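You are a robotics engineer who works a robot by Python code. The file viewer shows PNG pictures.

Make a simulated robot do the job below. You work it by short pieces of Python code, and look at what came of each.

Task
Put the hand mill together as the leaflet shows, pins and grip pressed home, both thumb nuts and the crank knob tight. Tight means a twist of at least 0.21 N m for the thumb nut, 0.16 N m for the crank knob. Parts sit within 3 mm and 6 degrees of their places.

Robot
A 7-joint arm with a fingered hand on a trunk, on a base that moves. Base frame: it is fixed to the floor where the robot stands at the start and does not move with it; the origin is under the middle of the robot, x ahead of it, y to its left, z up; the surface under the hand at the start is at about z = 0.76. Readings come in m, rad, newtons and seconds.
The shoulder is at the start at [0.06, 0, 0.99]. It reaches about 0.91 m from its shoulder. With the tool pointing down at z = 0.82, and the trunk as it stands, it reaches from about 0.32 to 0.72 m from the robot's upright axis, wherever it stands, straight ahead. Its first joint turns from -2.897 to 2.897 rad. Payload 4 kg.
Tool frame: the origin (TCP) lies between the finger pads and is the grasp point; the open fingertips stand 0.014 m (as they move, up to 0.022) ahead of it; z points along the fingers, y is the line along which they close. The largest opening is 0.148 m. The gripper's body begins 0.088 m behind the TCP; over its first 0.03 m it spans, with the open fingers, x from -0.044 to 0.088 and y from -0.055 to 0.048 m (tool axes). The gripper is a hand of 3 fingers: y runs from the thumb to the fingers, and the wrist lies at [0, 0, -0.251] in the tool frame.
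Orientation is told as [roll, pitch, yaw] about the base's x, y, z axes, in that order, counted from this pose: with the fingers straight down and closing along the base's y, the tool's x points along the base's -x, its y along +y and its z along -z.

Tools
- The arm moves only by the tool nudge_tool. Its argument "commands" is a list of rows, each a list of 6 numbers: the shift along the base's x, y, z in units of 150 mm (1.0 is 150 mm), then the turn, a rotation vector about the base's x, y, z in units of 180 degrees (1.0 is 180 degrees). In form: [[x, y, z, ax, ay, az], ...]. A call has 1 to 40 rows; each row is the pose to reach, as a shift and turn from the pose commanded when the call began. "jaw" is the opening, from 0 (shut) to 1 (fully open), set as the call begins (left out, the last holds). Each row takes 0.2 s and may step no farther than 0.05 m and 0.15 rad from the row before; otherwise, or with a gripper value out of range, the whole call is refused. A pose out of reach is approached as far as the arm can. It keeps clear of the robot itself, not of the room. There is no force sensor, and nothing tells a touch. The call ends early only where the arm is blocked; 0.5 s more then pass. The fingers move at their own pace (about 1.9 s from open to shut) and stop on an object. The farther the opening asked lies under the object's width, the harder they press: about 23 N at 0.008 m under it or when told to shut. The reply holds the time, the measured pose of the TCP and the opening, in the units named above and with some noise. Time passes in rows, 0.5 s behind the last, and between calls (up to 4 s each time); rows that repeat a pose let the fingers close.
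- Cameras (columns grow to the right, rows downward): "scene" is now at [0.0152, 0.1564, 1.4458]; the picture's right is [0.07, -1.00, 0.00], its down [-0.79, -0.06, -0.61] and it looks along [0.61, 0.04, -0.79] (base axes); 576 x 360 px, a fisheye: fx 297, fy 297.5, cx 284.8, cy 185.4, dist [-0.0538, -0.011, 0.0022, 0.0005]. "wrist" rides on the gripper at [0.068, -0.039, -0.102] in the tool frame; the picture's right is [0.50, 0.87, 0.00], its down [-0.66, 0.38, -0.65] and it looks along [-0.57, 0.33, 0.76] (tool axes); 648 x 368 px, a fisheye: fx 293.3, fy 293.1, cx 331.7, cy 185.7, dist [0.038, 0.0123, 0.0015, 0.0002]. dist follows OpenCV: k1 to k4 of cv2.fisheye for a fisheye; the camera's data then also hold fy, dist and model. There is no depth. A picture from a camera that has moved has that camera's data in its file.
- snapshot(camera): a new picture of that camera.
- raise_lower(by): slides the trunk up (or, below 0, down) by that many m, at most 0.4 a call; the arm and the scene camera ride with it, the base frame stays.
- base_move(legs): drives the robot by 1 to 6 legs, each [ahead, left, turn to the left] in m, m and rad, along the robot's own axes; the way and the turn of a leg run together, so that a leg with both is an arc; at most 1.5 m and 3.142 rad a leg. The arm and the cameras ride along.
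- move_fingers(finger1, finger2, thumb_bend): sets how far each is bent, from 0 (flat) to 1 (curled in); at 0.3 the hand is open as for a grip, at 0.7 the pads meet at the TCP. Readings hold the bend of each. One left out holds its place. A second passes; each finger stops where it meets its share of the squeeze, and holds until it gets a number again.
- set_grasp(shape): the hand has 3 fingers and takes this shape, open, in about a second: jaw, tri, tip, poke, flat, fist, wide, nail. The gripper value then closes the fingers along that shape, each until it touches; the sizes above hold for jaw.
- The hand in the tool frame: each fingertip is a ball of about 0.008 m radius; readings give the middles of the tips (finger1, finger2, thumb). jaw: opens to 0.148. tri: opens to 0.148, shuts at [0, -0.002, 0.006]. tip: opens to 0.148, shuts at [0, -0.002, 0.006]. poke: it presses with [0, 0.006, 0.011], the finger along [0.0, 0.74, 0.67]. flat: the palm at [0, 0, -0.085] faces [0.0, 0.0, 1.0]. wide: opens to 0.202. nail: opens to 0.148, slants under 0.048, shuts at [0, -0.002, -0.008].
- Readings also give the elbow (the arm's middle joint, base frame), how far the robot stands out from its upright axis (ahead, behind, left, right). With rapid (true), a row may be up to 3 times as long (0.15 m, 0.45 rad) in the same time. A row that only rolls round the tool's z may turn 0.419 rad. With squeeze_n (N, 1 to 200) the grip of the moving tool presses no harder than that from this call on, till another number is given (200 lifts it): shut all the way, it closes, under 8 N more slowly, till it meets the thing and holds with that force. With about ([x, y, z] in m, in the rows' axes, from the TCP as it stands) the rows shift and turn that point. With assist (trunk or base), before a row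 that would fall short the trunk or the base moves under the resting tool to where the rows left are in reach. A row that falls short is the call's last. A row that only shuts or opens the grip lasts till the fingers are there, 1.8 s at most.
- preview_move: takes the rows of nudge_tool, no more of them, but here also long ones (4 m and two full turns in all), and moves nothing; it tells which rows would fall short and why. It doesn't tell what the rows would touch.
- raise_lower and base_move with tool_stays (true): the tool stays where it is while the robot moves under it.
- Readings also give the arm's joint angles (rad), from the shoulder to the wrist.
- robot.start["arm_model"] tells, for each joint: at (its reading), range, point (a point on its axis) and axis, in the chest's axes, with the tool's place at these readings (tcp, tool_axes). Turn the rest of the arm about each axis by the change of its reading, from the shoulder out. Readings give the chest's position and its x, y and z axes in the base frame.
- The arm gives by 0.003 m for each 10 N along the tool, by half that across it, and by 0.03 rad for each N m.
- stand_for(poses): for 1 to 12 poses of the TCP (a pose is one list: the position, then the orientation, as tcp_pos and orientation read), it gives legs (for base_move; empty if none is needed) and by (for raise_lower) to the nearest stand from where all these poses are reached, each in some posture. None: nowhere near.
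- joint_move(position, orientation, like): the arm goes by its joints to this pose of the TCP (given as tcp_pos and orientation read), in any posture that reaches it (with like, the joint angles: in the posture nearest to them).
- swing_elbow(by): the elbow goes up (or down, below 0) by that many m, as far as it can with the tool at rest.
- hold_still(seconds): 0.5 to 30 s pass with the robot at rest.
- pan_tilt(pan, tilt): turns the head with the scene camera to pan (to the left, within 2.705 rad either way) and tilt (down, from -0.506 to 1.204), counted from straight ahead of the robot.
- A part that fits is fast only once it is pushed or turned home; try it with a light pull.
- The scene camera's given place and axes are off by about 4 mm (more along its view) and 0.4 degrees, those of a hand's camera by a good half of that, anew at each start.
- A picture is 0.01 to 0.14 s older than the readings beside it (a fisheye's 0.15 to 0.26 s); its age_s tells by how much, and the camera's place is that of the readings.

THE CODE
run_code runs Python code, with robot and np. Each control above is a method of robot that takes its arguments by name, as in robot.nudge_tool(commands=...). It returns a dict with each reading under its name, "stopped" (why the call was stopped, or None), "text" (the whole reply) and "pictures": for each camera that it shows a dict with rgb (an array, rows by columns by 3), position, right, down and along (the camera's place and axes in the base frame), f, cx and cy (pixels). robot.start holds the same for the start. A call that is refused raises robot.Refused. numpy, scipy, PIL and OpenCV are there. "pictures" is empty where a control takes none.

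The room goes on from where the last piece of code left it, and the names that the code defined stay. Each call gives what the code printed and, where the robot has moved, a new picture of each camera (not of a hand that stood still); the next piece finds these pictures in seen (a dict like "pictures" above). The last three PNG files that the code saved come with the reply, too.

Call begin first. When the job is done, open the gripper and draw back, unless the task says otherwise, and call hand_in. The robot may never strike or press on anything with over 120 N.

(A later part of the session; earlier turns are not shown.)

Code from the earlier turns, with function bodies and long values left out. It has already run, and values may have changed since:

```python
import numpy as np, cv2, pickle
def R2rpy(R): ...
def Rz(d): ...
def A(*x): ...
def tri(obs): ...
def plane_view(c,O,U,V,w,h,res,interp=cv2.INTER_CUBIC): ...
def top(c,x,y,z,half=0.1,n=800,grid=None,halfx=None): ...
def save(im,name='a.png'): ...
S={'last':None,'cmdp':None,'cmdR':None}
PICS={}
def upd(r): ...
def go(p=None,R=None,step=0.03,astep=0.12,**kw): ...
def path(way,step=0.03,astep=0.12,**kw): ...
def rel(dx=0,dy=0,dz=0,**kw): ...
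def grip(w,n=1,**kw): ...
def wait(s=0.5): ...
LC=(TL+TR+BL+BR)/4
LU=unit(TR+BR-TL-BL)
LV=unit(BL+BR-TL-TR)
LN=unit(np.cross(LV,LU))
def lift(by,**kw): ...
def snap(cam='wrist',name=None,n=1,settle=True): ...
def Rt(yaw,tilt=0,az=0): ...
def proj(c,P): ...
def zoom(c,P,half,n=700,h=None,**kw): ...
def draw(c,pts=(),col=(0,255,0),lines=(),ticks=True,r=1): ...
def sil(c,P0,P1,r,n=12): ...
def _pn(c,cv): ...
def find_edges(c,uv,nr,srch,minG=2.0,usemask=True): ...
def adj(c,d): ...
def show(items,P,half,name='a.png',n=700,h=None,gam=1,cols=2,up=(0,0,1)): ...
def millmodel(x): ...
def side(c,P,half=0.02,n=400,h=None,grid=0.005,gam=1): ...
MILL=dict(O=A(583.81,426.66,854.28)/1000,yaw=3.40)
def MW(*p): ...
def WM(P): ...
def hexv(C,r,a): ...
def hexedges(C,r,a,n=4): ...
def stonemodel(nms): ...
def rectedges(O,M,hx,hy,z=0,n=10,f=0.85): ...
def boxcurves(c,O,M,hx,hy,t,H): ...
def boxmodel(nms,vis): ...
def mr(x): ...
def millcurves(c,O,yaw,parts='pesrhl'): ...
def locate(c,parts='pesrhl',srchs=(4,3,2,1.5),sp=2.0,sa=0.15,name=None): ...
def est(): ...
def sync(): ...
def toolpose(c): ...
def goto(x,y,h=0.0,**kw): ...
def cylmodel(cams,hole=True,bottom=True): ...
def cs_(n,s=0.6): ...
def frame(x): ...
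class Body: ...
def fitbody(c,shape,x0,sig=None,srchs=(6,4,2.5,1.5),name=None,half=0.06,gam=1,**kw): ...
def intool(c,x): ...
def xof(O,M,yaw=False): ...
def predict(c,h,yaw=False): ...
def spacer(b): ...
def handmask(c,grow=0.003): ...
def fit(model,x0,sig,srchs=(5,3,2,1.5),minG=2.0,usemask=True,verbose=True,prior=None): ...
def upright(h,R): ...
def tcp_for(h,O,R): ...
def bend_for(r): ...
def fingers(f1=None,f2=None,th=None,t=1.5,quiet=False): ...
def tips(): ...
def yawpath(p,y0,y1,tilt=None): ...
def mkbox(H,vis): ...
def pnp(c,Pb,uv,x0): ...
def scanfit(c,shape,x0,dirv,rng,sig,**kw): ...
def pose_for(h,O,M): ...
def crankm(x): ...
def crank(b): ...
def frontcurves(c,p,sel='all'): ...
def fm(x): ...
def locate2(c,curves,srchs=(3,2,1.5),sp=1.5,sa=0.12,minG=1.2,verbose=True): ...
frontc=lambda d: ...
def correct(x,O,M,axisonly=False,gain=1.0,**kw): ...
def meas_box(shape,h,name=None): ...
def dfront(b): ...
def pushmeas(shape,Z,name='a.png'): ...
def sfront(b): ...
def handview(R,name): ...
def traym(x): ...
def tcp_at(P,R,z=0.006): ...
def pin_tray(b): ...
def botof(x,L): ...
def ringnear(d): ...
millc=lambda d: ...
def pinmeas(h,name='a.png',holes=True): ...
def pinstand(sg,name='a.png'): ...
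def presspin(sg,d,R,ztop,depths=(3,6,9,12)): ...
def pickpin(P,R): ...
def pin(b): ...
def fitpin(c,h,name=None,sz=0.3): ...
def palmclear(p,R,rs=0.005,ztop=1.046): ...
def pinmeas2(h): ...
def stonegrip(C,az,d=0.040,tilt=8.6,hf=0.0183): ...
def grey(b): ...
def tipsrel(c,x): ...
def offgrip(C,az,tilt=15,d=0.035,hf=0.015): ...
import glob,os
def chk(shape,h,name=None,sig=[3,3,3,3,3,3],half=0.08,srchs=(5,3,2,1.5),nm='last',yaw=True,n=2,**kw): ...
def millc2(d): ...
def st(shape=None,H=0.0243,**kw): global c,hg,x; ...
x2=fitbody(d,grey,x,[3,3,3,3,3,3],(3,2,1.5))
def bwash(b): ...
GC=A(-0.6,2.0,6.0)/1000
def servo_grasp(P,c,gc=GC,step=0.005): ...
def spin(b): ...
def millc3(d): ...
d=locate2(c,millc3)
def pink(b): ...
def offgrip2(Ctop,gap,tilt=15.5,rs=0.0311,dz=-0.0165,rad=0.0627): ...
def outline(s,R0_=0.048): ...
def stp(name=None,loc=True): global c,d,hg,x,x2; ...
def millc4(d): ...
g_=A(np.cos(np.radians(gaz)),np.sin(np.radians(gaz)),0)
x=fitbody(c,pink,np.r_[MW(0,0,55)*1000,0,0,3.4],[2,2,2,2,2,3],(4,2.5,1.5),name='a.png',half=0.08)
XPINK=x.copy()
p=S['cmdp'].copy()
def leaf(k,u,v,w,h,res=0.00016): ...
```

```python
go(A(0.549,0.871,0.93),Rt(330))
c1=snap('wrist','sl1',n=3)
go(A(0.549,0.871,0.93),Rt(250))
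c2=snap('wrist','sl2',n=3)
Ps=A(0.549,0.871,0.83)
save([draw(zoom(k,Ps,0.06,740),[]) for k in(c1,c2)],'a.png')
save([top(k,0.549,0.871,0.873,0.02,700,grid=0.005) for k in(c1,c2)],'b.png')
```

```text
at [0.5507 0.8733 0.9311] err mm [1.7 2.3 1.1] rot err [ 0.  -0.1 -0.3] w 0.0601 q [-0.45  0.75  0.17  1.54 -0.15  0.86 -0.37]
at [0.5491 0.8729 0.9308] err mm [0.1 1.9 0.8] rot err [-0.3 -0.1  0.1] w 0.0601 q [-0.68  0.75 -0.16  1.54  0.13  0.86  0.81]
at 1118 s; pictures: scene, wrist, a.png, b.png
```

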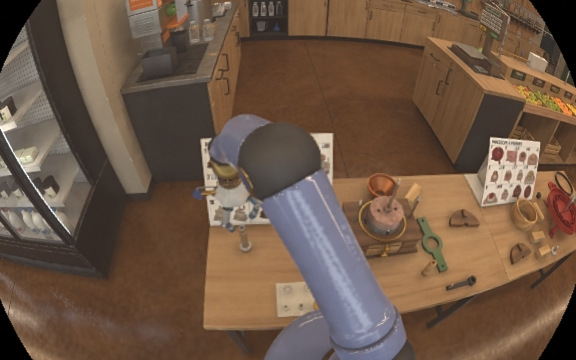

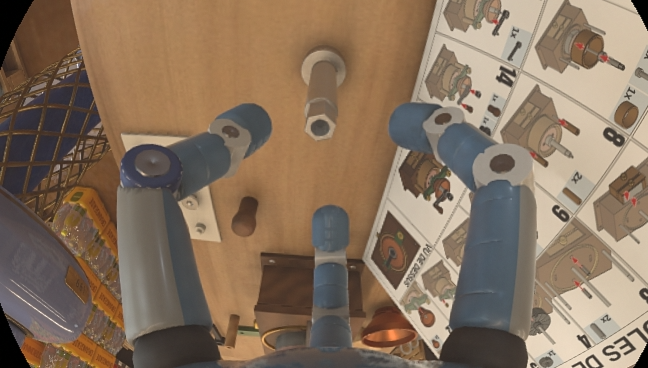

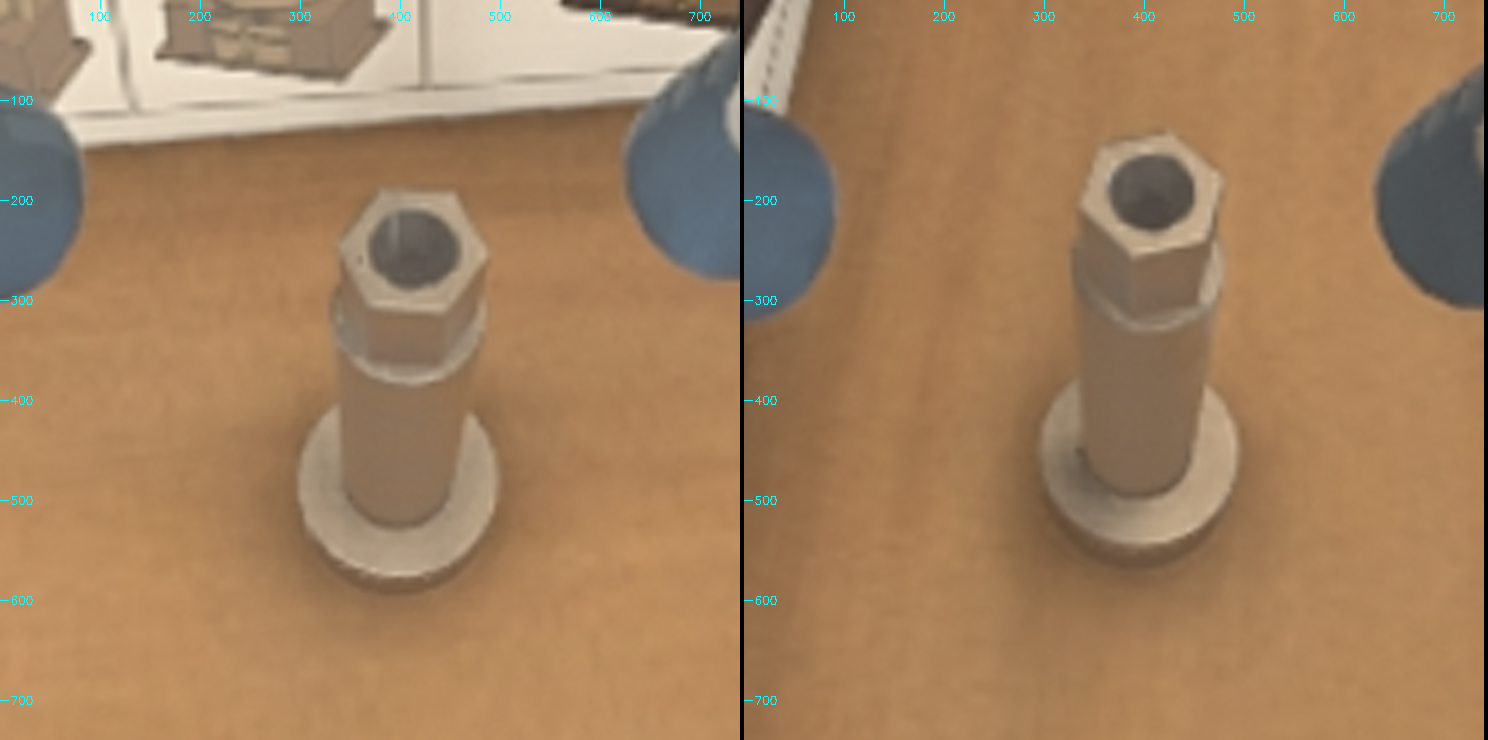

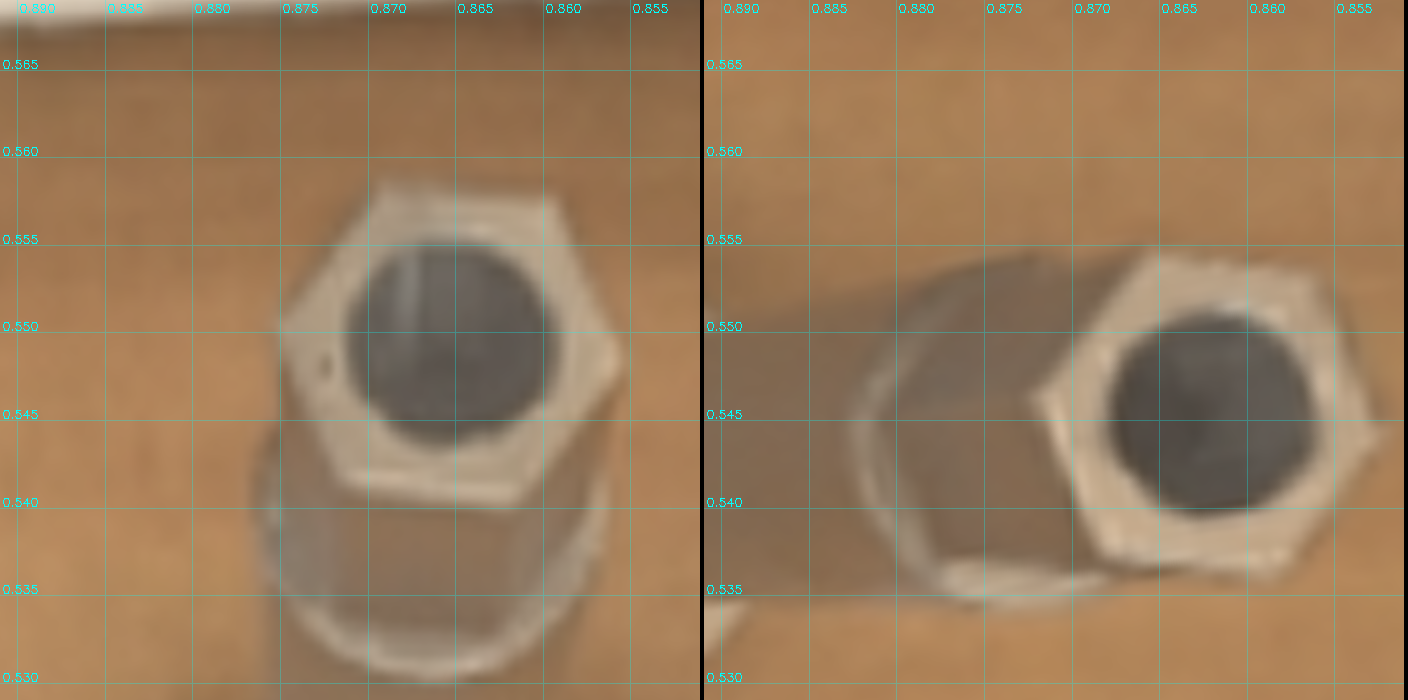

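```python
Pt,e=tri([(c1,proj(c1,A(0.5493,0.8652,0.873))),(c2,proj(c2,A(0.5453,0.8620,0.873)))]); print(Pt,e)
def sleevem(b,q):
    hexR,bore,hl,sR,fz,fR,H=q
    return b.hexa(0,hexR,0,4)+[b.circ(0,bore,14),b.near(-hl,sR,70,10)]+b.sil(-fz+10,-hl-6,sR,12)+[b.near(-fz,fR,120,20),b.near(-fz,sR,60,8),b.near(-H,fR,45,8)]
H0=Pt[2]*1000-759.5
x0=np.r_[Pt*1000,0,0,23,9.7,5.7,20,10.8,H0-20,19,H0]
m=lambda x:[(k,sleevem(Body(k,*frame(x[:6])),x[6:])) for k in(c1,c2)]
xs=fit(m,x0,[2,2,2,.1,.1,5,1,1,4,1,5,2,3],(5,3,2,1.5)); print(np.round(xs,2),np.round(S['sd'],2))
show(m(xs),xs[:3]/1000-A(0,0,0.05),0.055,'a.png',740)
```

```text
[0.5452 0.8659 0.8805] [[0.5, -0.7], [0.5, 0.6]]
fit n 216 of 216 med 0.33 in0.5 0.67 sd [0.06 0.06 0.14 0.05 0.06 1.22]
[545.24 865.9  880.33  -0.01   0.01  22.84   9.35   5.8   18.67  10.72 101.23  19.44 103.48] [0.06 0.06 0.14 0.05 0.06 1.22 0.06 0.07 0.33 0.06 0.46 0.07 0.69]
at 1118 s; pictures: a.png
```

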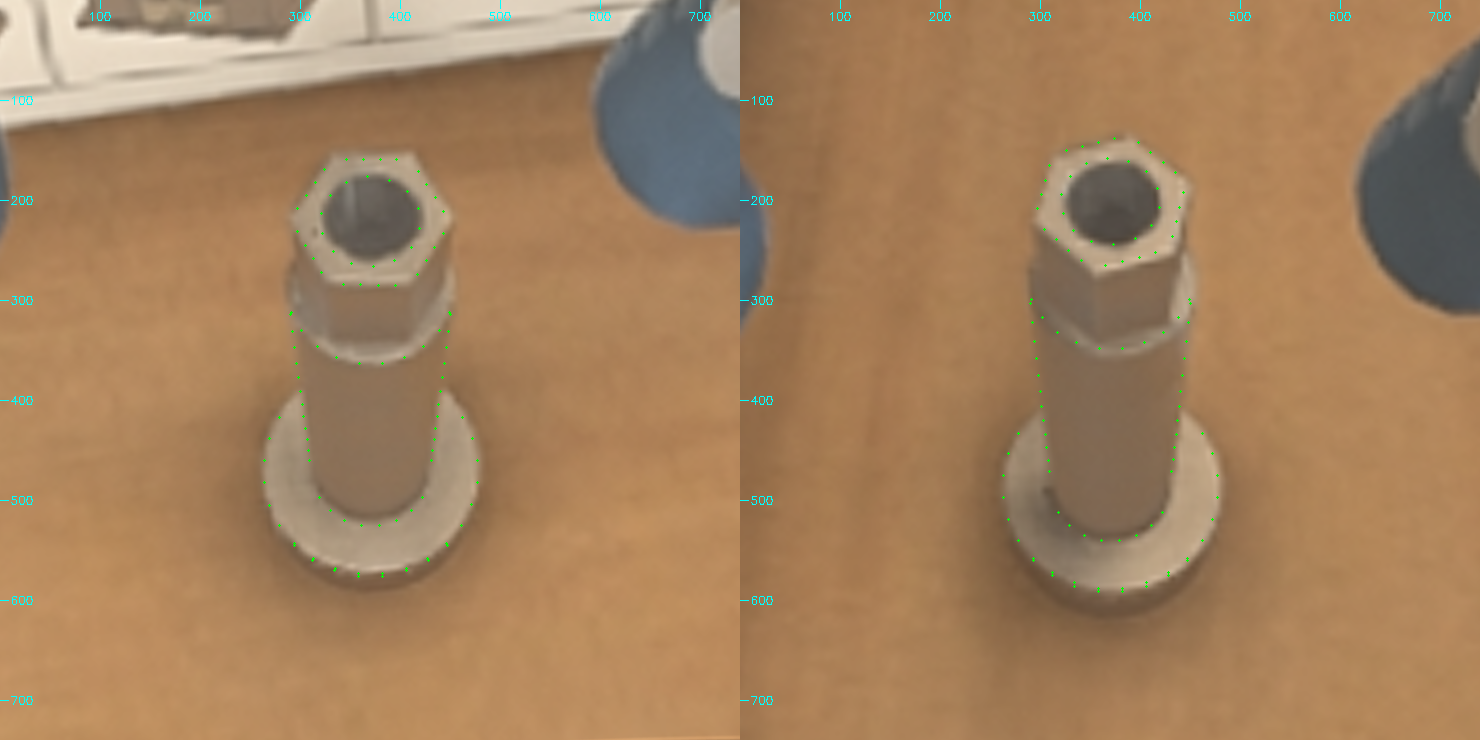

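```python
SQ=[9.45,5.8,19.3,10.8,101.2,19.44,120.5]
def sleeve(b): return sleevem(b,SQ)[:-1]
R=Rt(262); Pg=xs[:3]/1000+A(0,0,-0.028)
grip(0.05)
go(Pg-R@GC+A(0,0,0.05),R); go(Pg-R@GC,R,step=0.012)
c=snap('wrist','sl3',n=3); xsl=fitbody(c,sleeve,xs[:6],[2,2,0.7,.2,.2,3],(4,2.5,1.5),name='a.png',half=0.06)
servo_grasp(xsl[:3]/1000+A(0,0,-0.028),c)
c=snap('wrist','sl3',n=3); xsl=fitbody(c,sleeve,xsl,[2,2,0.7,.2,.2,3],(4,2.5,1.5)); print(intool(c,xsl)[0]*1000)
```

```text
at [0.5491 0.8729 0.9305] err mm [0.1 1.9 0.5] rot err [-0.2 -0.2  0.1] w 0.049 q [-0.67  0.75 -0.16  1.54  0.14  0.86  0.81]
at [0.5448 0.8678 0.9097] err mm [1.5 1.  1.4] rot err [-0.2 -0.1  0.1] w 0.0497 q [-0.64  0.77 -0.1   1.58  0.09  0.79  0.63]
at [0.5442 0.8657 0.8599] err mm [ 0.9 -1.1  1.6] rot err [-0.3 -0.1  0.1] w 0.0497 q [-0.63  0.87 -0.09  1.58  0.1   0.7   0.62]
fit n 99 of 100 med 0.25 in0.5 0.85 sd [0.1  0.21 0.22 0.09 0.06 1.13]
body [544.89 865.54 881.1   -0.02   0.04  22.95]
shift [-0.98 -0.29 -0.56]
at [0.5435 0.8675 0.8593] err mm [1.1 1.  1.5] rot err [-0.3 -0.1  0.1] w 0.0497 q [-0.63  0.86 -0.09  1.59  0.1   0.69  0.62]
fit n 100 of 100 med 0.19 in0.5 0.79 sd [0.1  0.2  0.22 0.09 0.06 1.09]
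body [544.96 866.96 880.52  -0.07  -0.03  22.81]
[ -0.9149   1.8929 -21.9109]
at 1123 s; pictures: scene, wrist, a.png
```

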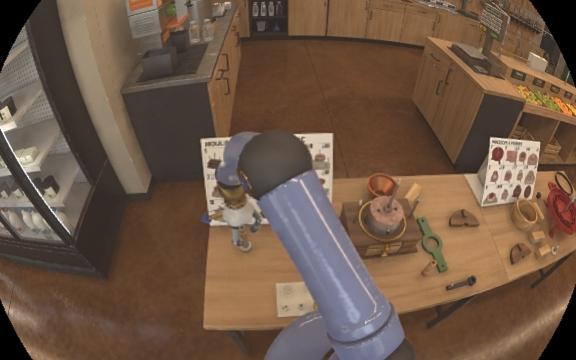

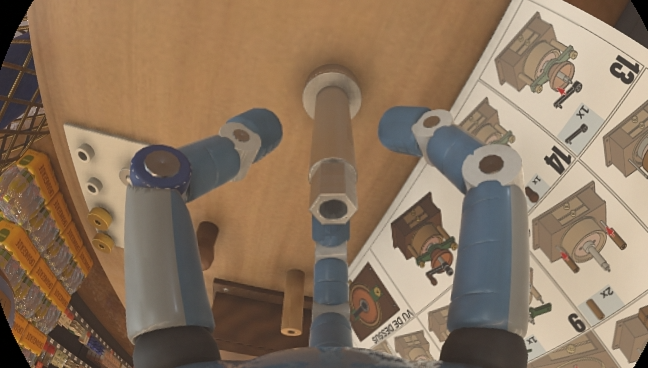

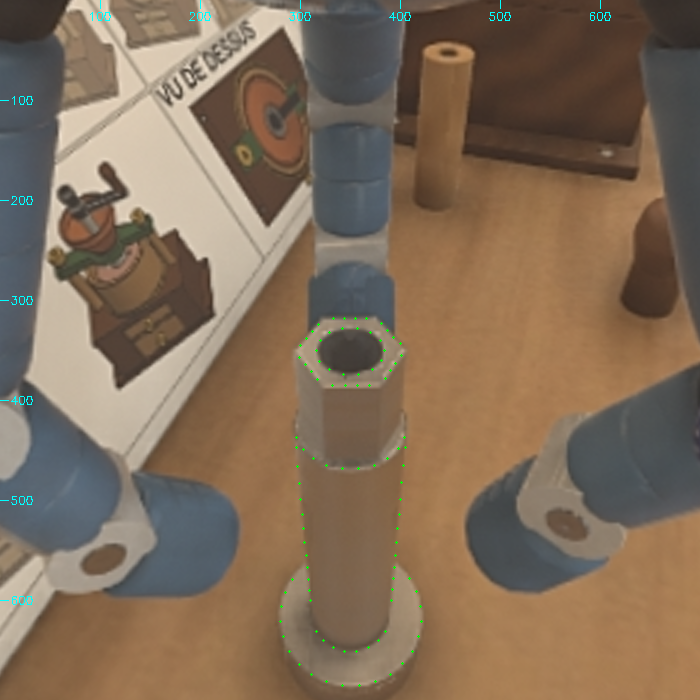

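```python
grip(0.028,squeeze_n=23); grip(0.0,n=2); wait(1); tips()
hs=intool(c,xsl)
c,xsl,hs=chk(sleeve,hs,sig=[2,2,1,2,2,3],srchs=(4,2.5,1.5))
rel(0,0,0.015,step=0.004)
c,xsl,hs=chk(sleeve,hs,sig=[2,2,1,2,2,3],srchs=(4,2.5,1.5),name='a.png',half=0.06); tips()
```

```text
at [0.5435 0.8676 0.8594] err mm [1.1 1.1 1.6] rot err [-0.3 -0.1  0.2] w 0.0278 q [-0.63  0.86 -0.09  1.59  0.1   0.69  0.62]
at [0.5437 0.8675 0.8578] err mm [1.3 1.  0. ] rot err [-0.3 -0.1  0.1] w 0.016 q [-0.63  0.87 -0.09  1.59  0.1   0.69  0.62]
bend [0.66, 0.66, 0.66] r [16.2 17.1 13.2] z [6.2 5.5 6. ] w 0.016
fit n 81 of 100 med 0.21 in0.5 0.83 sd [0.12 0.25 0.26 0.11 0.07 1.  ]
body [545.81 867.99 879.95  -0.35  -0.11  27.35]
in tool [  0.73   1.98 -22.78] drot [-0.03 -0.25 -4.56]
at [0.5426 0.868  0.8733] err mm [0.2 1.5 0.5] rot err [-0.3 -0.1  0.2] w 0.0159 q [-0.63  0.83 -0.09  1.59  0.1   0.72  0.63]
fit n 81 of 100 med 0.17 in0.5 0.83 sd [0.12 0.24 0.25 0.11 0.07 0.98]
body [546.67 869.14 896.28  -0.36   2.03  28.87]
in tool [  1.12   3.3  -22.58] drot [ 2.07 -0.23 -1.47]
bend [0.66, 0.66, 0.66] r [16.  15.3 13.2] z [6.2 5.3 6. ] w 0.0159
at 1129 s; pictures: scene, wrist, a.png
```

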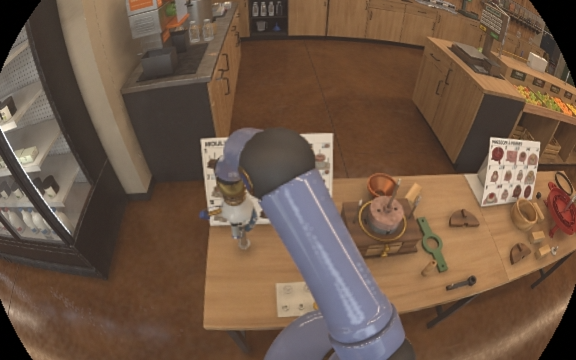

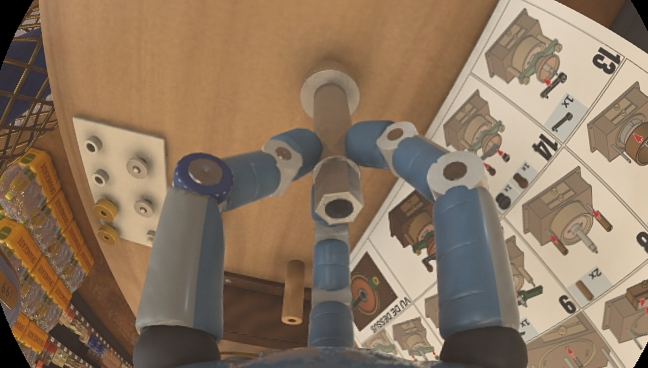

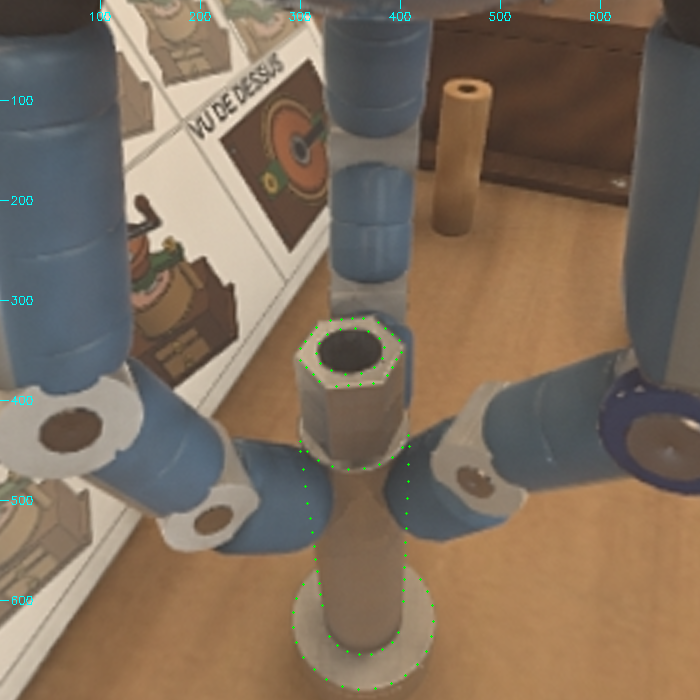

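```python
go(A(0.53,0.85,1.17),step=0.025)
c,xsl,hs=chk(sleeve,hs,sig=[2,2,1,2,2,3],srchs=(4,2.5,1.5))
Ms=Rz(3.8)
p1,R1=pose_for(hs,MW(0,0,191+10+120.5),Ms); print(p1,np.degrees(R2rpy(R1)))
path([(p1+A(0,0,0.015),R1),(p1,R1,0.005)],step=0.025)
def millc5(d):
    b=Body(d,MILL['O'],Rz(MILL['yaw']))
    return [b.far(5.33,79.57,100,30)]+b.sil(85,150,4.83,14)+[b.circ(55.2,54.73,30)]+millcurves(d,MILL['O'],MILL['yaw'],'e')
def sts(name=None,loc=True,H=0.1205):
    global hs,c,x,d,x2
    c,x,hs=chk(sleeve,hs,sig=[2,2,1,2,2,3],srchs=(4,2.5,1.5),name=name,half=0.06,n=3); x2=x
    O,M=frame(x); print('raw top',np.round(WM(O),2),'bottom',np.round(WM(O-M[:,2]*H),2),'bend',S['last']['bend'])
    if loc:
        d=locate2(c,millc5); x2=fitbody(d,sleeve,x,[2,2,1,2,2,3],(2.5,1.5),verbose=False)
        O,M=frame(x2); print('loc top',np.round(WM(O),2),'bottom',np.round(WM(O-M[:,2]*H),2))
sts()
show([(d,millc5(d)+sleeve(Body(d,*frame(x2))))],MW(0,0,170),0.13,'a.png',1000)
s=snap('scene','s',n=3); save(draw(zoom(s,MW(0,0,200),0.05,700),[]),'b.png')
```

```text
at [0.5287 0.8506 1.1721] err mm [-1.3  0.6  2.1] rot err [-0.3 -0.1  0.1] w 0.0167 q [-0.63  0.41 -0.12  1.32  0.04  1.41  0.65]
fit n 81 of 100 med 0.22 in0.5 0.85 sd [0.12 0.25 0.26 0.11 0.07 1.04]
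body [ 531.86  852.36 1194.73   -0.41    2.29   27.99]
in tool [  1.4    2.88 -23.23] drot [ 0.22 -0.14  0.88]
[0.5816 0.4267 1.1524] [   2.3568    0.6029 -122.0556]
at [0.5817 0.4281 1.154 ] err mm [0.1 1.4 1.6] rot err [-0.3  0.   0.1] w 0.0167 q [ 0.02  0.44 -0.45  1.38  0.19  1.32  0.08]
fit n 81 of 100 med 0.16 in0.5 0.78 sd [0.05 0.27 0.28 0.12 0.05 1.03]
body [ 584.44  429.4  1177.02   -0.39    0.44    5.93]
in tool [  2.4    3.1  -23.62] drot [ 0.28 -0.33 -2.04]
raw top [  0.79   2.7  322.74] bottom [ -0.19   1.94 202.25] bend [0.66, 0.66, 0.66]
fit n 76 of 128 med 0.24 in0.5 0.84 sd [0.44 0.71 0.66 0.1  0.06 0.18]
camera correction [ 0.7  -0.54 -0.84 -0.03 -0.02  0.01]
body [ 585.19  428.99 1176.43   -0.49    0.43    6.37]
loc top [  1.52   2.24 322.15] bottom [  0.56   1.28 201.66]
at 1138 s; pictures: scene, wrist, a.png, b.png
```

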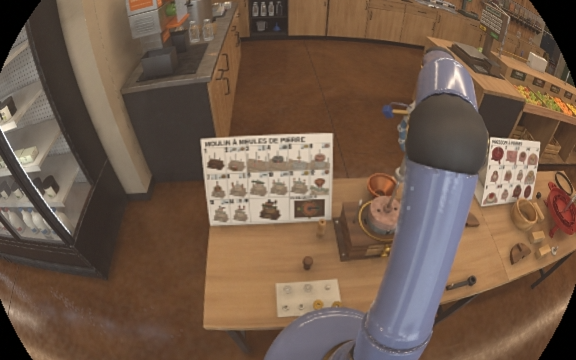

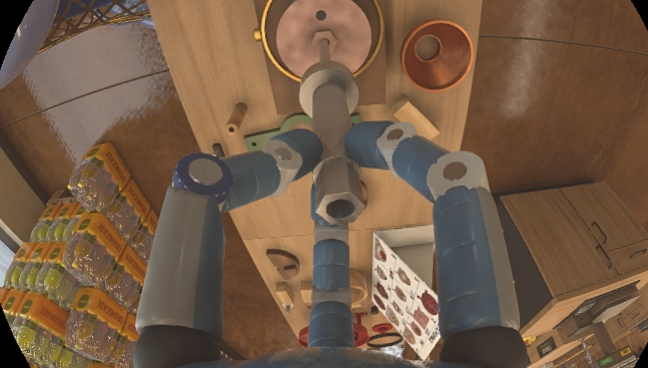

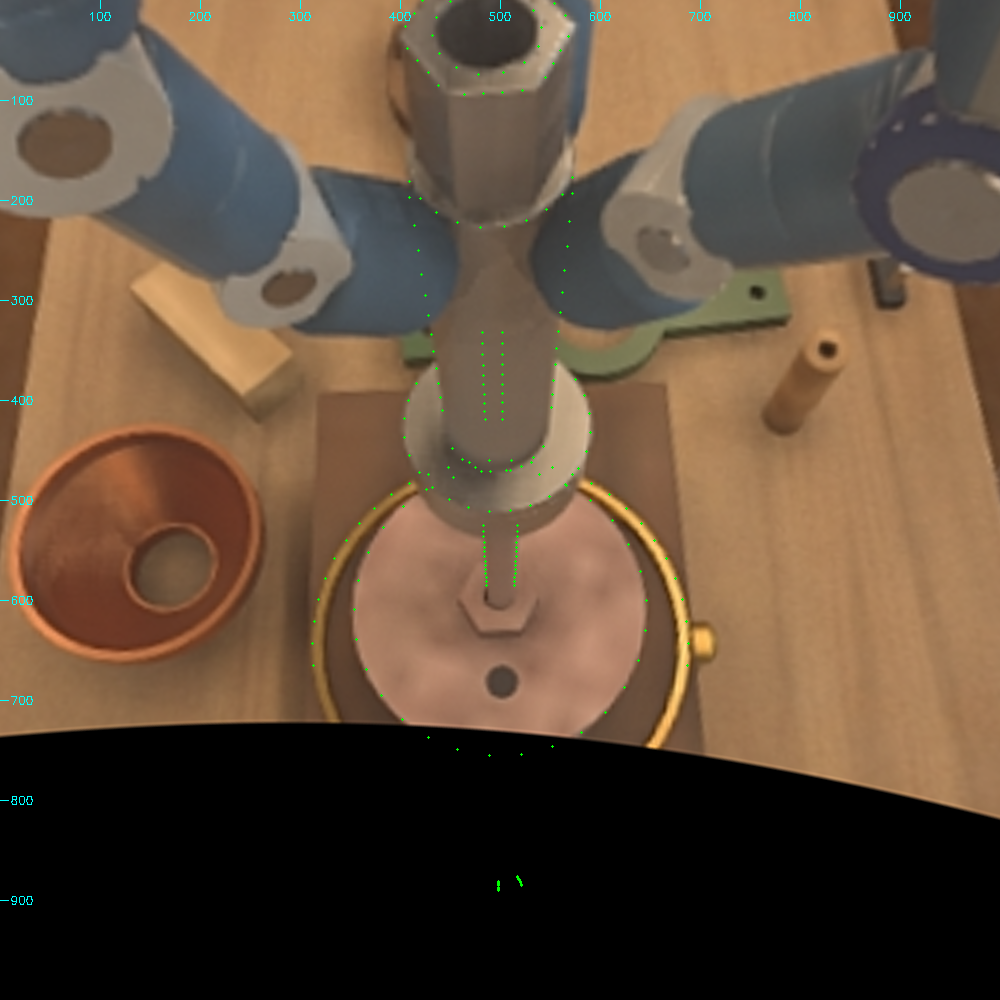

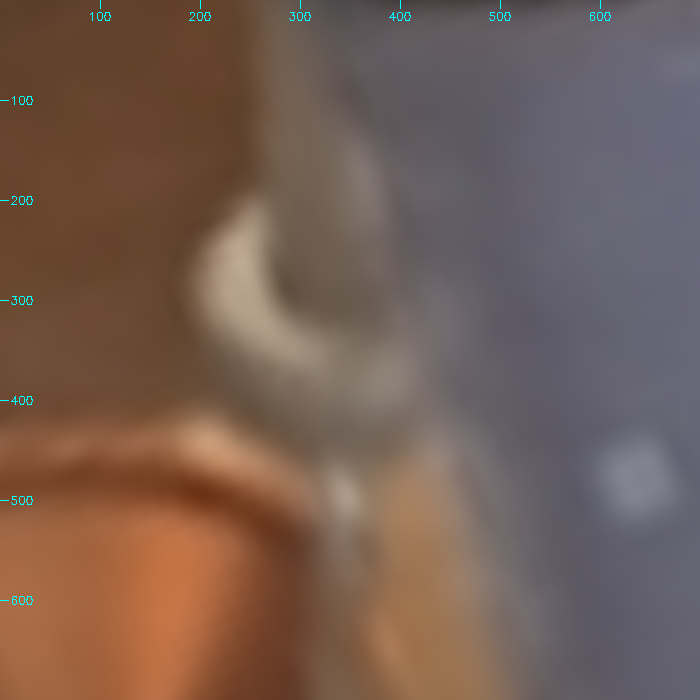

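```python
xm=(x+x2)/2; xm[1]-=0.4
correct(xm,MW(0,0,303),Ms,step=0.004); sts()
```

```text
at [0.5817 0.4255 1.1326] err mm [ 1.   0.6 -0.3] rot err [-0.3  0.2  0.1] w 0.0165 q [ 0.02  0.45 -0.45  1.43  0.21  1.26  0.1 ]
fit n 77 of 100 med 0.16 in0.5 0.78 sd [0.05 0.27 0.27 0.12 0.05 1.04]
body [ 584.83  426.47 1156.32    0.13    0.18    3.08]
in tool [  2.26   3.21 -23.49] drot [0.12 0.02 0.63]
raw top [  1.    -0.25 302.04] bottom [  0.64   0.04 181.54] bend [0.66, 0.66, 0.66]
fit n 71 of 128 med 0.22 in0.5 0.90 sd [0.45 0.65 0.58 0.1  0.07 0.17]
camera correction [-0.24  0.13 -0.3   0.01  0.01  0.02]
body [ 584.61  426.67 1156.11    0.12    0.2     2.76]
loc top [  0.8   -0.04 301.83] bottom [  0.39   0.25 181.34]
at 1140 s; pictures: scene, wrist
```

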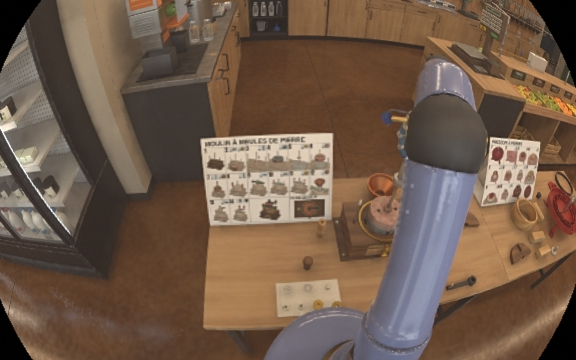

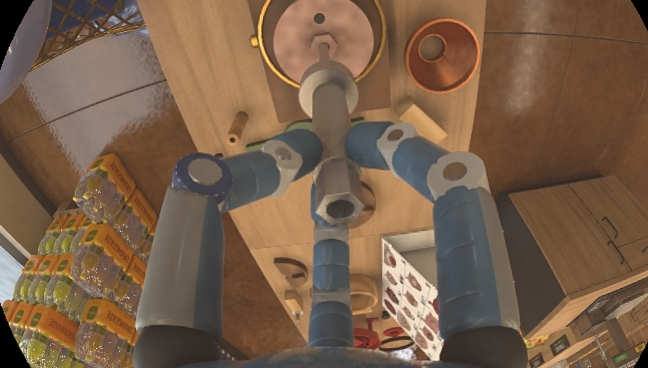

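```python
rel(-0.0004,0,-0.012,step=0.002); sts(loc=False)
z0=hs[0][2]
if abs(S['last']['tcp_pos'][2]-S['cmdp'][2])<0.002 and z0>-0.0248:
    rel(0,0,-0.016,step=0.002); sts(loc=False)
```

```text
at [0.5817 0.4252 1.1216] err mm [1.4 0.3 0.7] rot err [-0.3  0.2  0.2] w 0.0162 q [ 0.02  0.46 -0.44  1.45  0.21  1.23  0.1 ]
fit n 79 of 100 med 0.17 in0.5 0.80 sd [0.05 0.27 0.27 0.12 0.05 1.09]
body [ 584.29  426.44 1144.99    0.08   -0.13    2.99]
in tool [  2.17   3.01 -23.36] drot [-0.33  0.13  0.03]
raw top [  0.46  -0.25 290.71] bottom [  0.76  -0.11 170.22] bend [0.66, 0.66, 0.66]
at [0.5821 0.4255 1.1059] err mm [1.8 0.6 1. ] rot err [-0.3  0.2  0.2] w 0.0162 q [ 0.02  0.47 -0.44  1.48  0.22  1.19  0.09]
fit n 79 of 100 med 0.17 in0.5 0.81 sd [0.05 0.28 0.28 0.12 0.05 1.08]
body [ 584.3   425.88 1129.17    0.52    0.09    2.93]
in tool [  2.02   3.21 -23.25] drot [0.48 0.27 0.07]
raw top [  0.44  -0.81 274.89] bottom [  0.32   0.29 154.39] bend [0.66, 0.66, 0.66]
at 1145 s; pictures: scene, wrist
```

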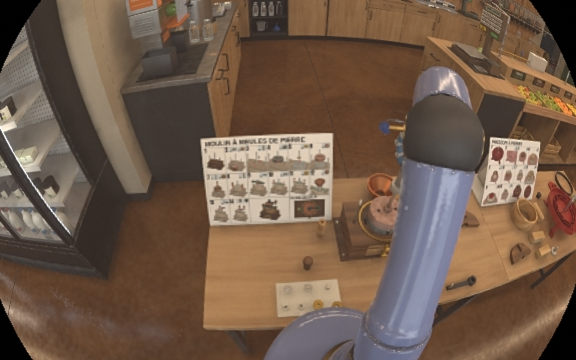

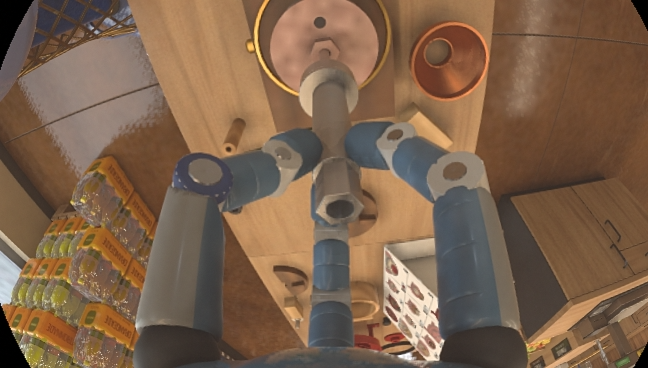

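```python
rel(-0.0003,0.0003,-0.080,step=0.006); sts()
xk=fitbody(c,lambda b:pink(b)[:1]+pink(b)[3:5],XPINK,[1,1,1,.3,.3,3],(3,2,1.5)); 
O,M=frame(x)
save([draw(zoom(c,O-A(0,0,0.008),0.022,700),sleeve(Body(c,O,M))),top(c,O[0],O[1],O[2],0.014,700,grid=0.005)],'a.png')
```

```text
at [0.5807 0.4266 1.0253] err mm [0.7 1.4 0.4] rot err [-0.3  0.2  0.2] w 0.0167 q [ 0.04  0.55 -0.41  1.62  0.26  0.98  0.06]
fit n 81 of 100 med 0.20 in0.5 0.81 sd [0.05 0.26 0.27 0.11 0.05 1.02]
body [ 583.2   427.93 1047.89   -0.51   -0.31    4.39]
in tool [  2.55   2.47 -23.35] drot [-0.91 -0.56 -1.46]
raw top [ -0.53   1.31 193.61] bottom [ 0.05  0.19 73.11] bend [0.66, 0.66, 0.66]
fit n 54 of 128 med 0.21 in0.5 0.81 sd [0.42 0.4  0.34 0.1  0.08 0.15]
camera correction [-0.79  0.33  0.29  0.03 -0.26 -0.12]
body [ 582.59  428.32 1048.15   -0.5    -0.57    4.51]
loc top [ -1.12   1.73 193.87] bottom [ 0.01  0.62 73.38]
fit n 42 of 60 med 0.11 in0.5 0.90 sd [0.09 0.09 0.3  0.26 0.26 0.33]
body [583.91 426.26 909.32  -0.07   0.06   4.02]
at 1149 s; pictures: scene, wrist, a.png
```

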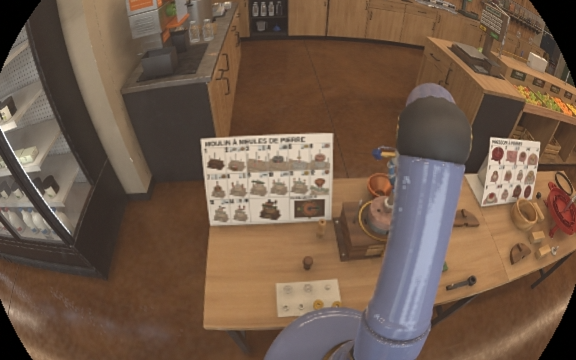

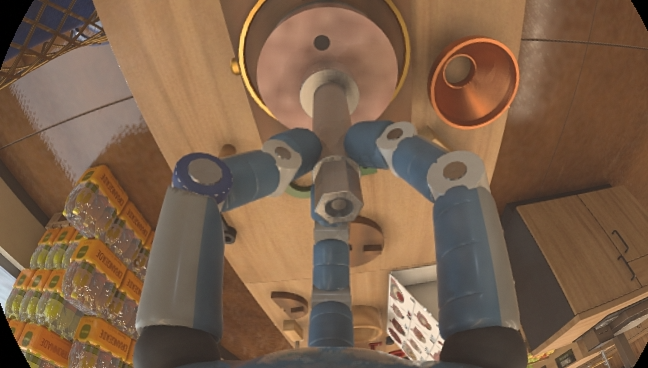

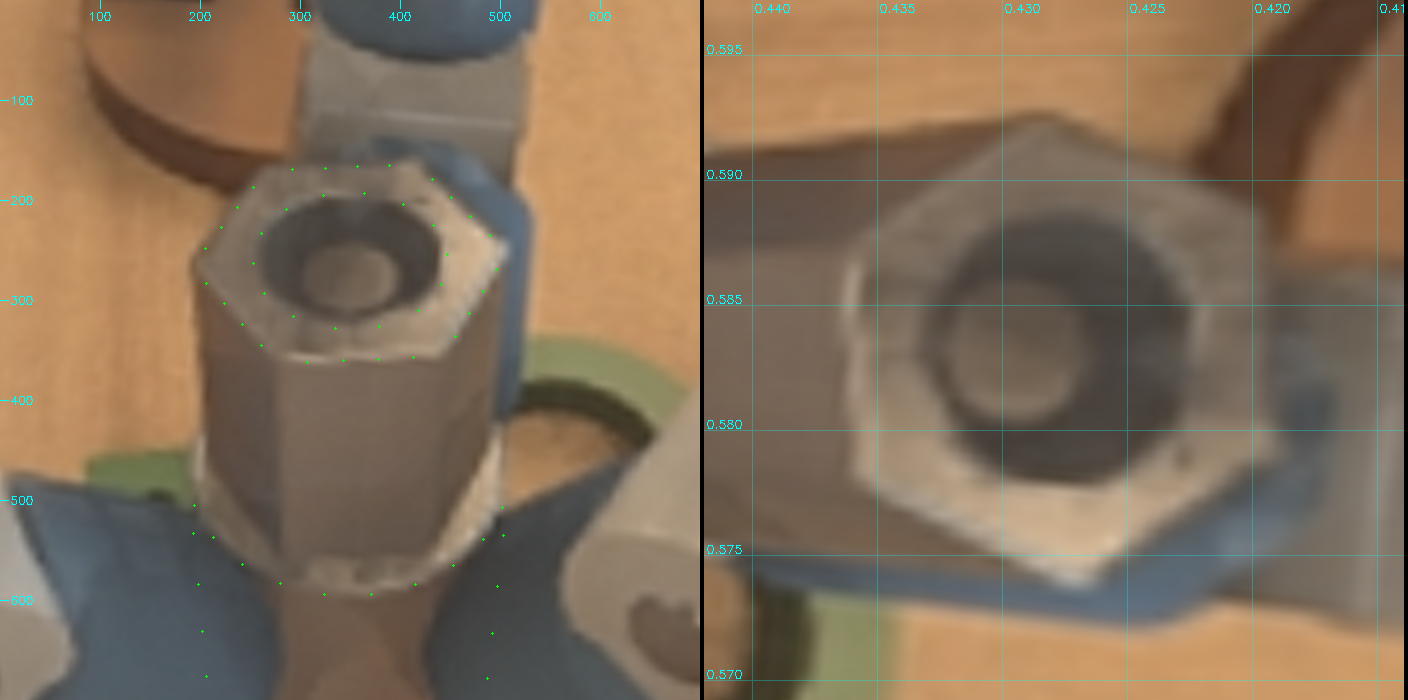

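```python
rel(0.0003,-0.0007,-0.009,step=0.002); sts(loc=False)
if hs[0][2]>-0.0245 and WM(x[:3]/1000)[2]<186.5:
    rel(0,0,-0.009,step=0.002); sts(loc=False)
```

```text
at [0.5802 0.4258 1.0162] err mm [-0.1  1.3  0.3] rot err [-0.3  0.2  0.2] w 0.0165 q [ 0.05  0.56 -0.4   1.63  0.27  0.96  0.05]
fit n 77 of 100 med 0.19 in0.5 0.83 sd [0.05 0.27 0.3  0.12 0.05 1.01]
body [ 582.66  427.67 1039.3    -0.57   -0.4     4.74]
in tool [  2.64   2.33 -23.24] drot [-0.12  0.01 -0.39]
raw top [ -1.09   1.08 185.02] bottom [-0.32 -0.16 64.53] bend [0.66, 0.67, 0.66]
at [0.5816 0.4259 1.0078] err mm [1.3 1.4 0.9] rot err [-0.3 -0.   0.2] w 0.0165 q [ 0.05  0.57 -0.4   1.64  0.27  0.94  0.05]
fit n 78 of 100 med 0.18 in0.5 0.86 sd [0.05 0.28 0.29 0.12 0.05 1.11]
body [ 583.83  427.81 1031.3    -0.58   -0.26    3.78]
in tool [  2.89   2.49 -23.6 ] drot [ 0.21 -0.23  1.  ]
raw top [  0.09   1.15 177.02] bottom [ 0.56 -0.1  56.53] bend [0.66, 0.67, 0.66]
at 1153 s; pictures: scene, wrist
```

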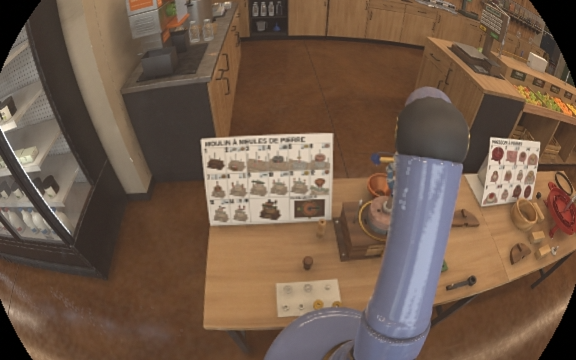

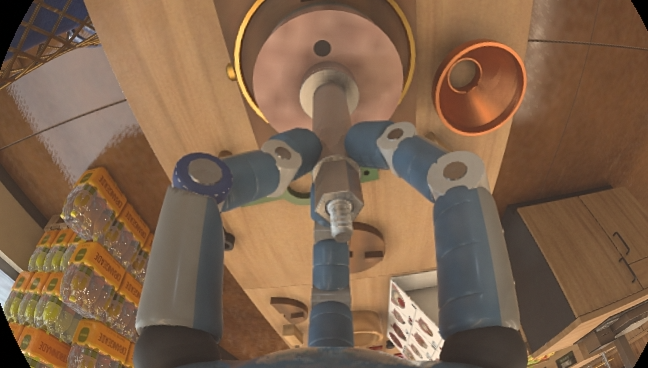

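```python
rel(0,-0.0005,-0.002,step=0.001); sts(loc=False)
grip(0.03); grip(0.05); wait(0.5)
c=snap('wrist','sl9',n=3); XSL=fitbody(c,sleeve,np.r_[MW(0,0,175.7)*1000,0,0,3.8],[1,1,1,.5,.5,3],(3,2,1.5),name='a.png',half=0.06); print(WM(XSL[:3]/1000))
save(side(c,MW(0,0,178),0.025,800),'b.png')
```

```text
at [0.5815 0.426  1.0074] err mm [1.2 2.  2.5] rot err [-0.3 -0.   0.2] w 0.0167 q [ 0.05  0.57 -0.4   1.64  0.27  0.93  0.05]
fit n 79 of 100 med 0.15 in0.5 0.85 sd [0.05 0.28 0.3  0.12 0.05 1.16]
body [ 583.92  427.75 1031.15   -0.6    -0.13    3.84]
in tool [  2.93   2.63 -23.83] drot [ 0.15 -0.1  -0.06]
raw top [  0.18   1.08 176.87] bottom [ 0.38 -0.19 56.38] bend [0.66, 0.67, 0.66]
at [0.5813 0.425  1.0054] err mm [1.  1.  0.5] rot err [-0.3  0.1  0.2] w 0.0288 q [ 0.05  0.58 -0.4   1.64  0.27  0.93  0.05]
at [0.5813 0.425  1.0054] err mm [1.  1.  0.5] rot err [-0.3  0.1  0.2] w 0.0487 q [ 0.05  0.58 -0.4   1.64  0.27  0.93  0.05]
fit n 96 of 100 med 0.17 in0.5 0.84 sd [0.04 0.23 0.25 0.1  0.05 1.03]
body [ 584.71  427.2  1030.49   -0.48   -0.08    4.67]
[  0.934    0.4813 176.2103]
at 1158 s; pictures: scene, wrist, a.png, b.png
```

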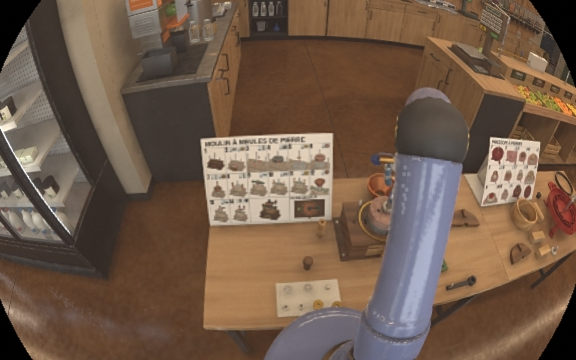

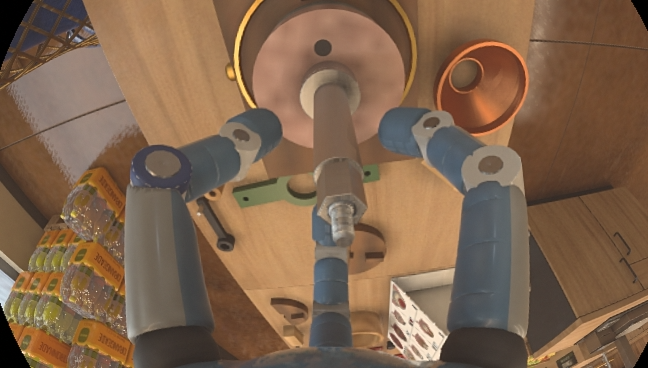

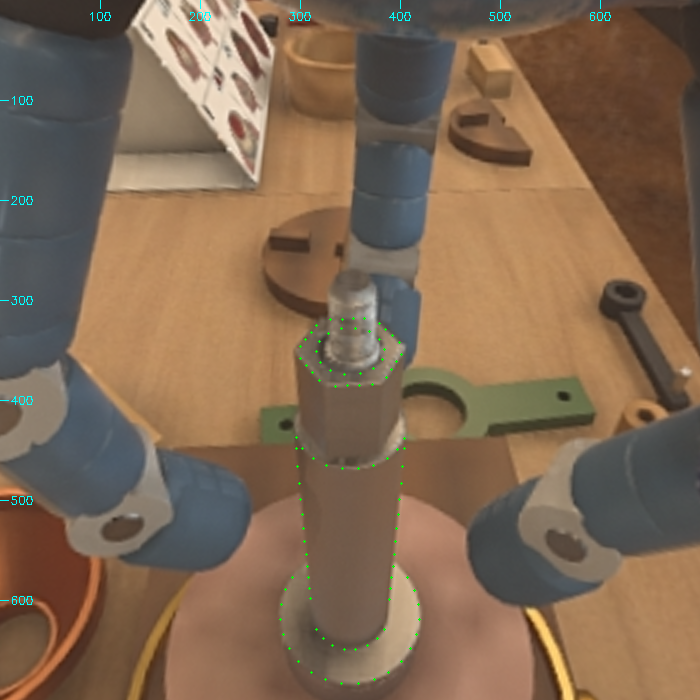

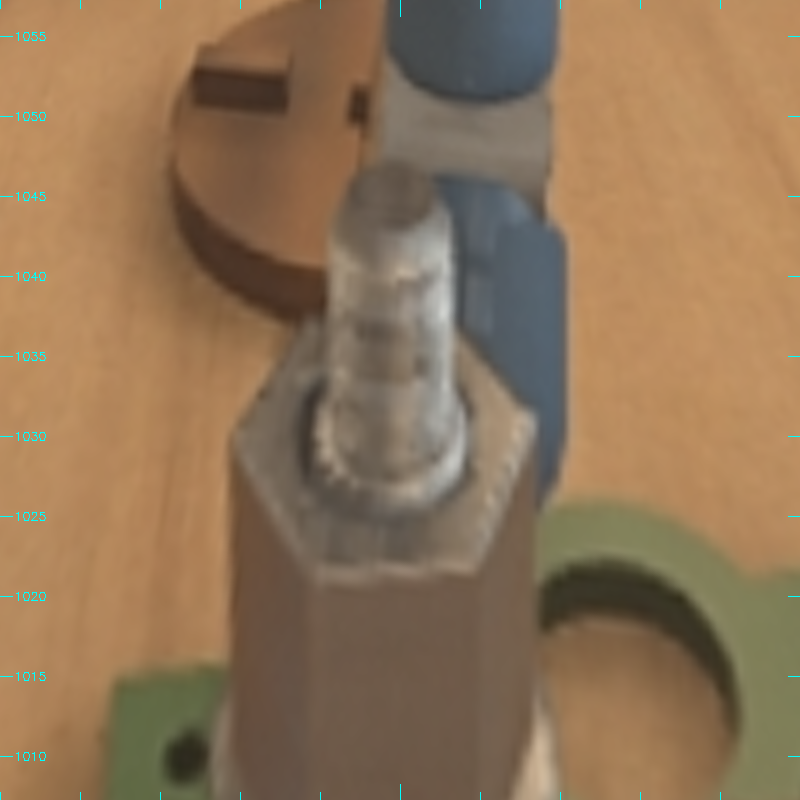

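```python
p=S['cmdp'].copy(); p[2]=1.09; go(p,step=0.015)
go(A(0.48,0.52,1.15),Rt(300))
goto(-0.03,0.55)
goto(-0.03,-0.33)
lift(-0.10)
go(A(0.56,-0.356,0.97),Rt(330))
c1=snap('wrist','cr1',n=3)
go(A(0.58,-0.33,0.97),Rt(250))
c2=snap('wrist','cr2',n=3)
save([top(k,0.61,-0.356,0.825,0.10,740,grid=0.02) for k in(c1,c2)],'a.png')
```

```text
at [0.5812 0.4259 1.0919] err mm [0.9 1.9 1.9] rot err [-0.3  0.1  0.1] w 0.0488 q [ 0.04  0.48 -0.42  1.52  0.22  1.15  0.1 ]
at [0.4807 0.5195 1.1502] err mm [ 0.7 -0.5  0.2] rot err [-0.3 -0.1  0. ] w 0.0488 q [-0.03  0.08 -0.23  1.84  0.02  1.22 -0.74]
t 1163.4 tcp [0.4102, 0.4762, 1.1515] rpy [  0.   -0.2 -59.6] w 0.0488 bend [0.56, 0.56, 0.57] q [-0.03  0.08 -0.23  1.84  0.02  1.22 -0.73] stop None
[-0.025, 0.5468, 0.001]
t 1169.3 tcp [0.4052, -0.4076, 1.151] rpy [ -0.1  -0.1 -59.6] w 0.0488 bend [0.56, 0.56, 0.57] q [-0.03  0.08 -0.23  1.84  0.02  1.22 -0.74] stop None
[-0.0269, -0.3359, -0.0]
t 1171.6 tcp [0.4058, -0.4073, 1.0516] rpy [  0.   -0.2 -59.5] w 0.0488 bend [0.56, 0.56, 0.57] q [-0.03  0.08 -0.23  1.84  0.02  1.22 -0.73] stop None
at [ 0.5585 -0.3567  0.9678] err mm [-1.5 -0.7 -2.2] rot err [-0.1 -0.3 -0.4] w 0.0488 q [-0.02  0.58 -0.09  1.38  0.05  1.18 -1.11]
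at [ 0.5812 -0.332   0.9688] err mm [ 1.2 -2.  -1.2] rot err [-0.2  0.1 -0. ] w 0.0488 q [-0.22  0.67 -0.36  1.26  0.22  1.25  0.22]
at 1178 s; pictures: scene, wrist, a.png
```

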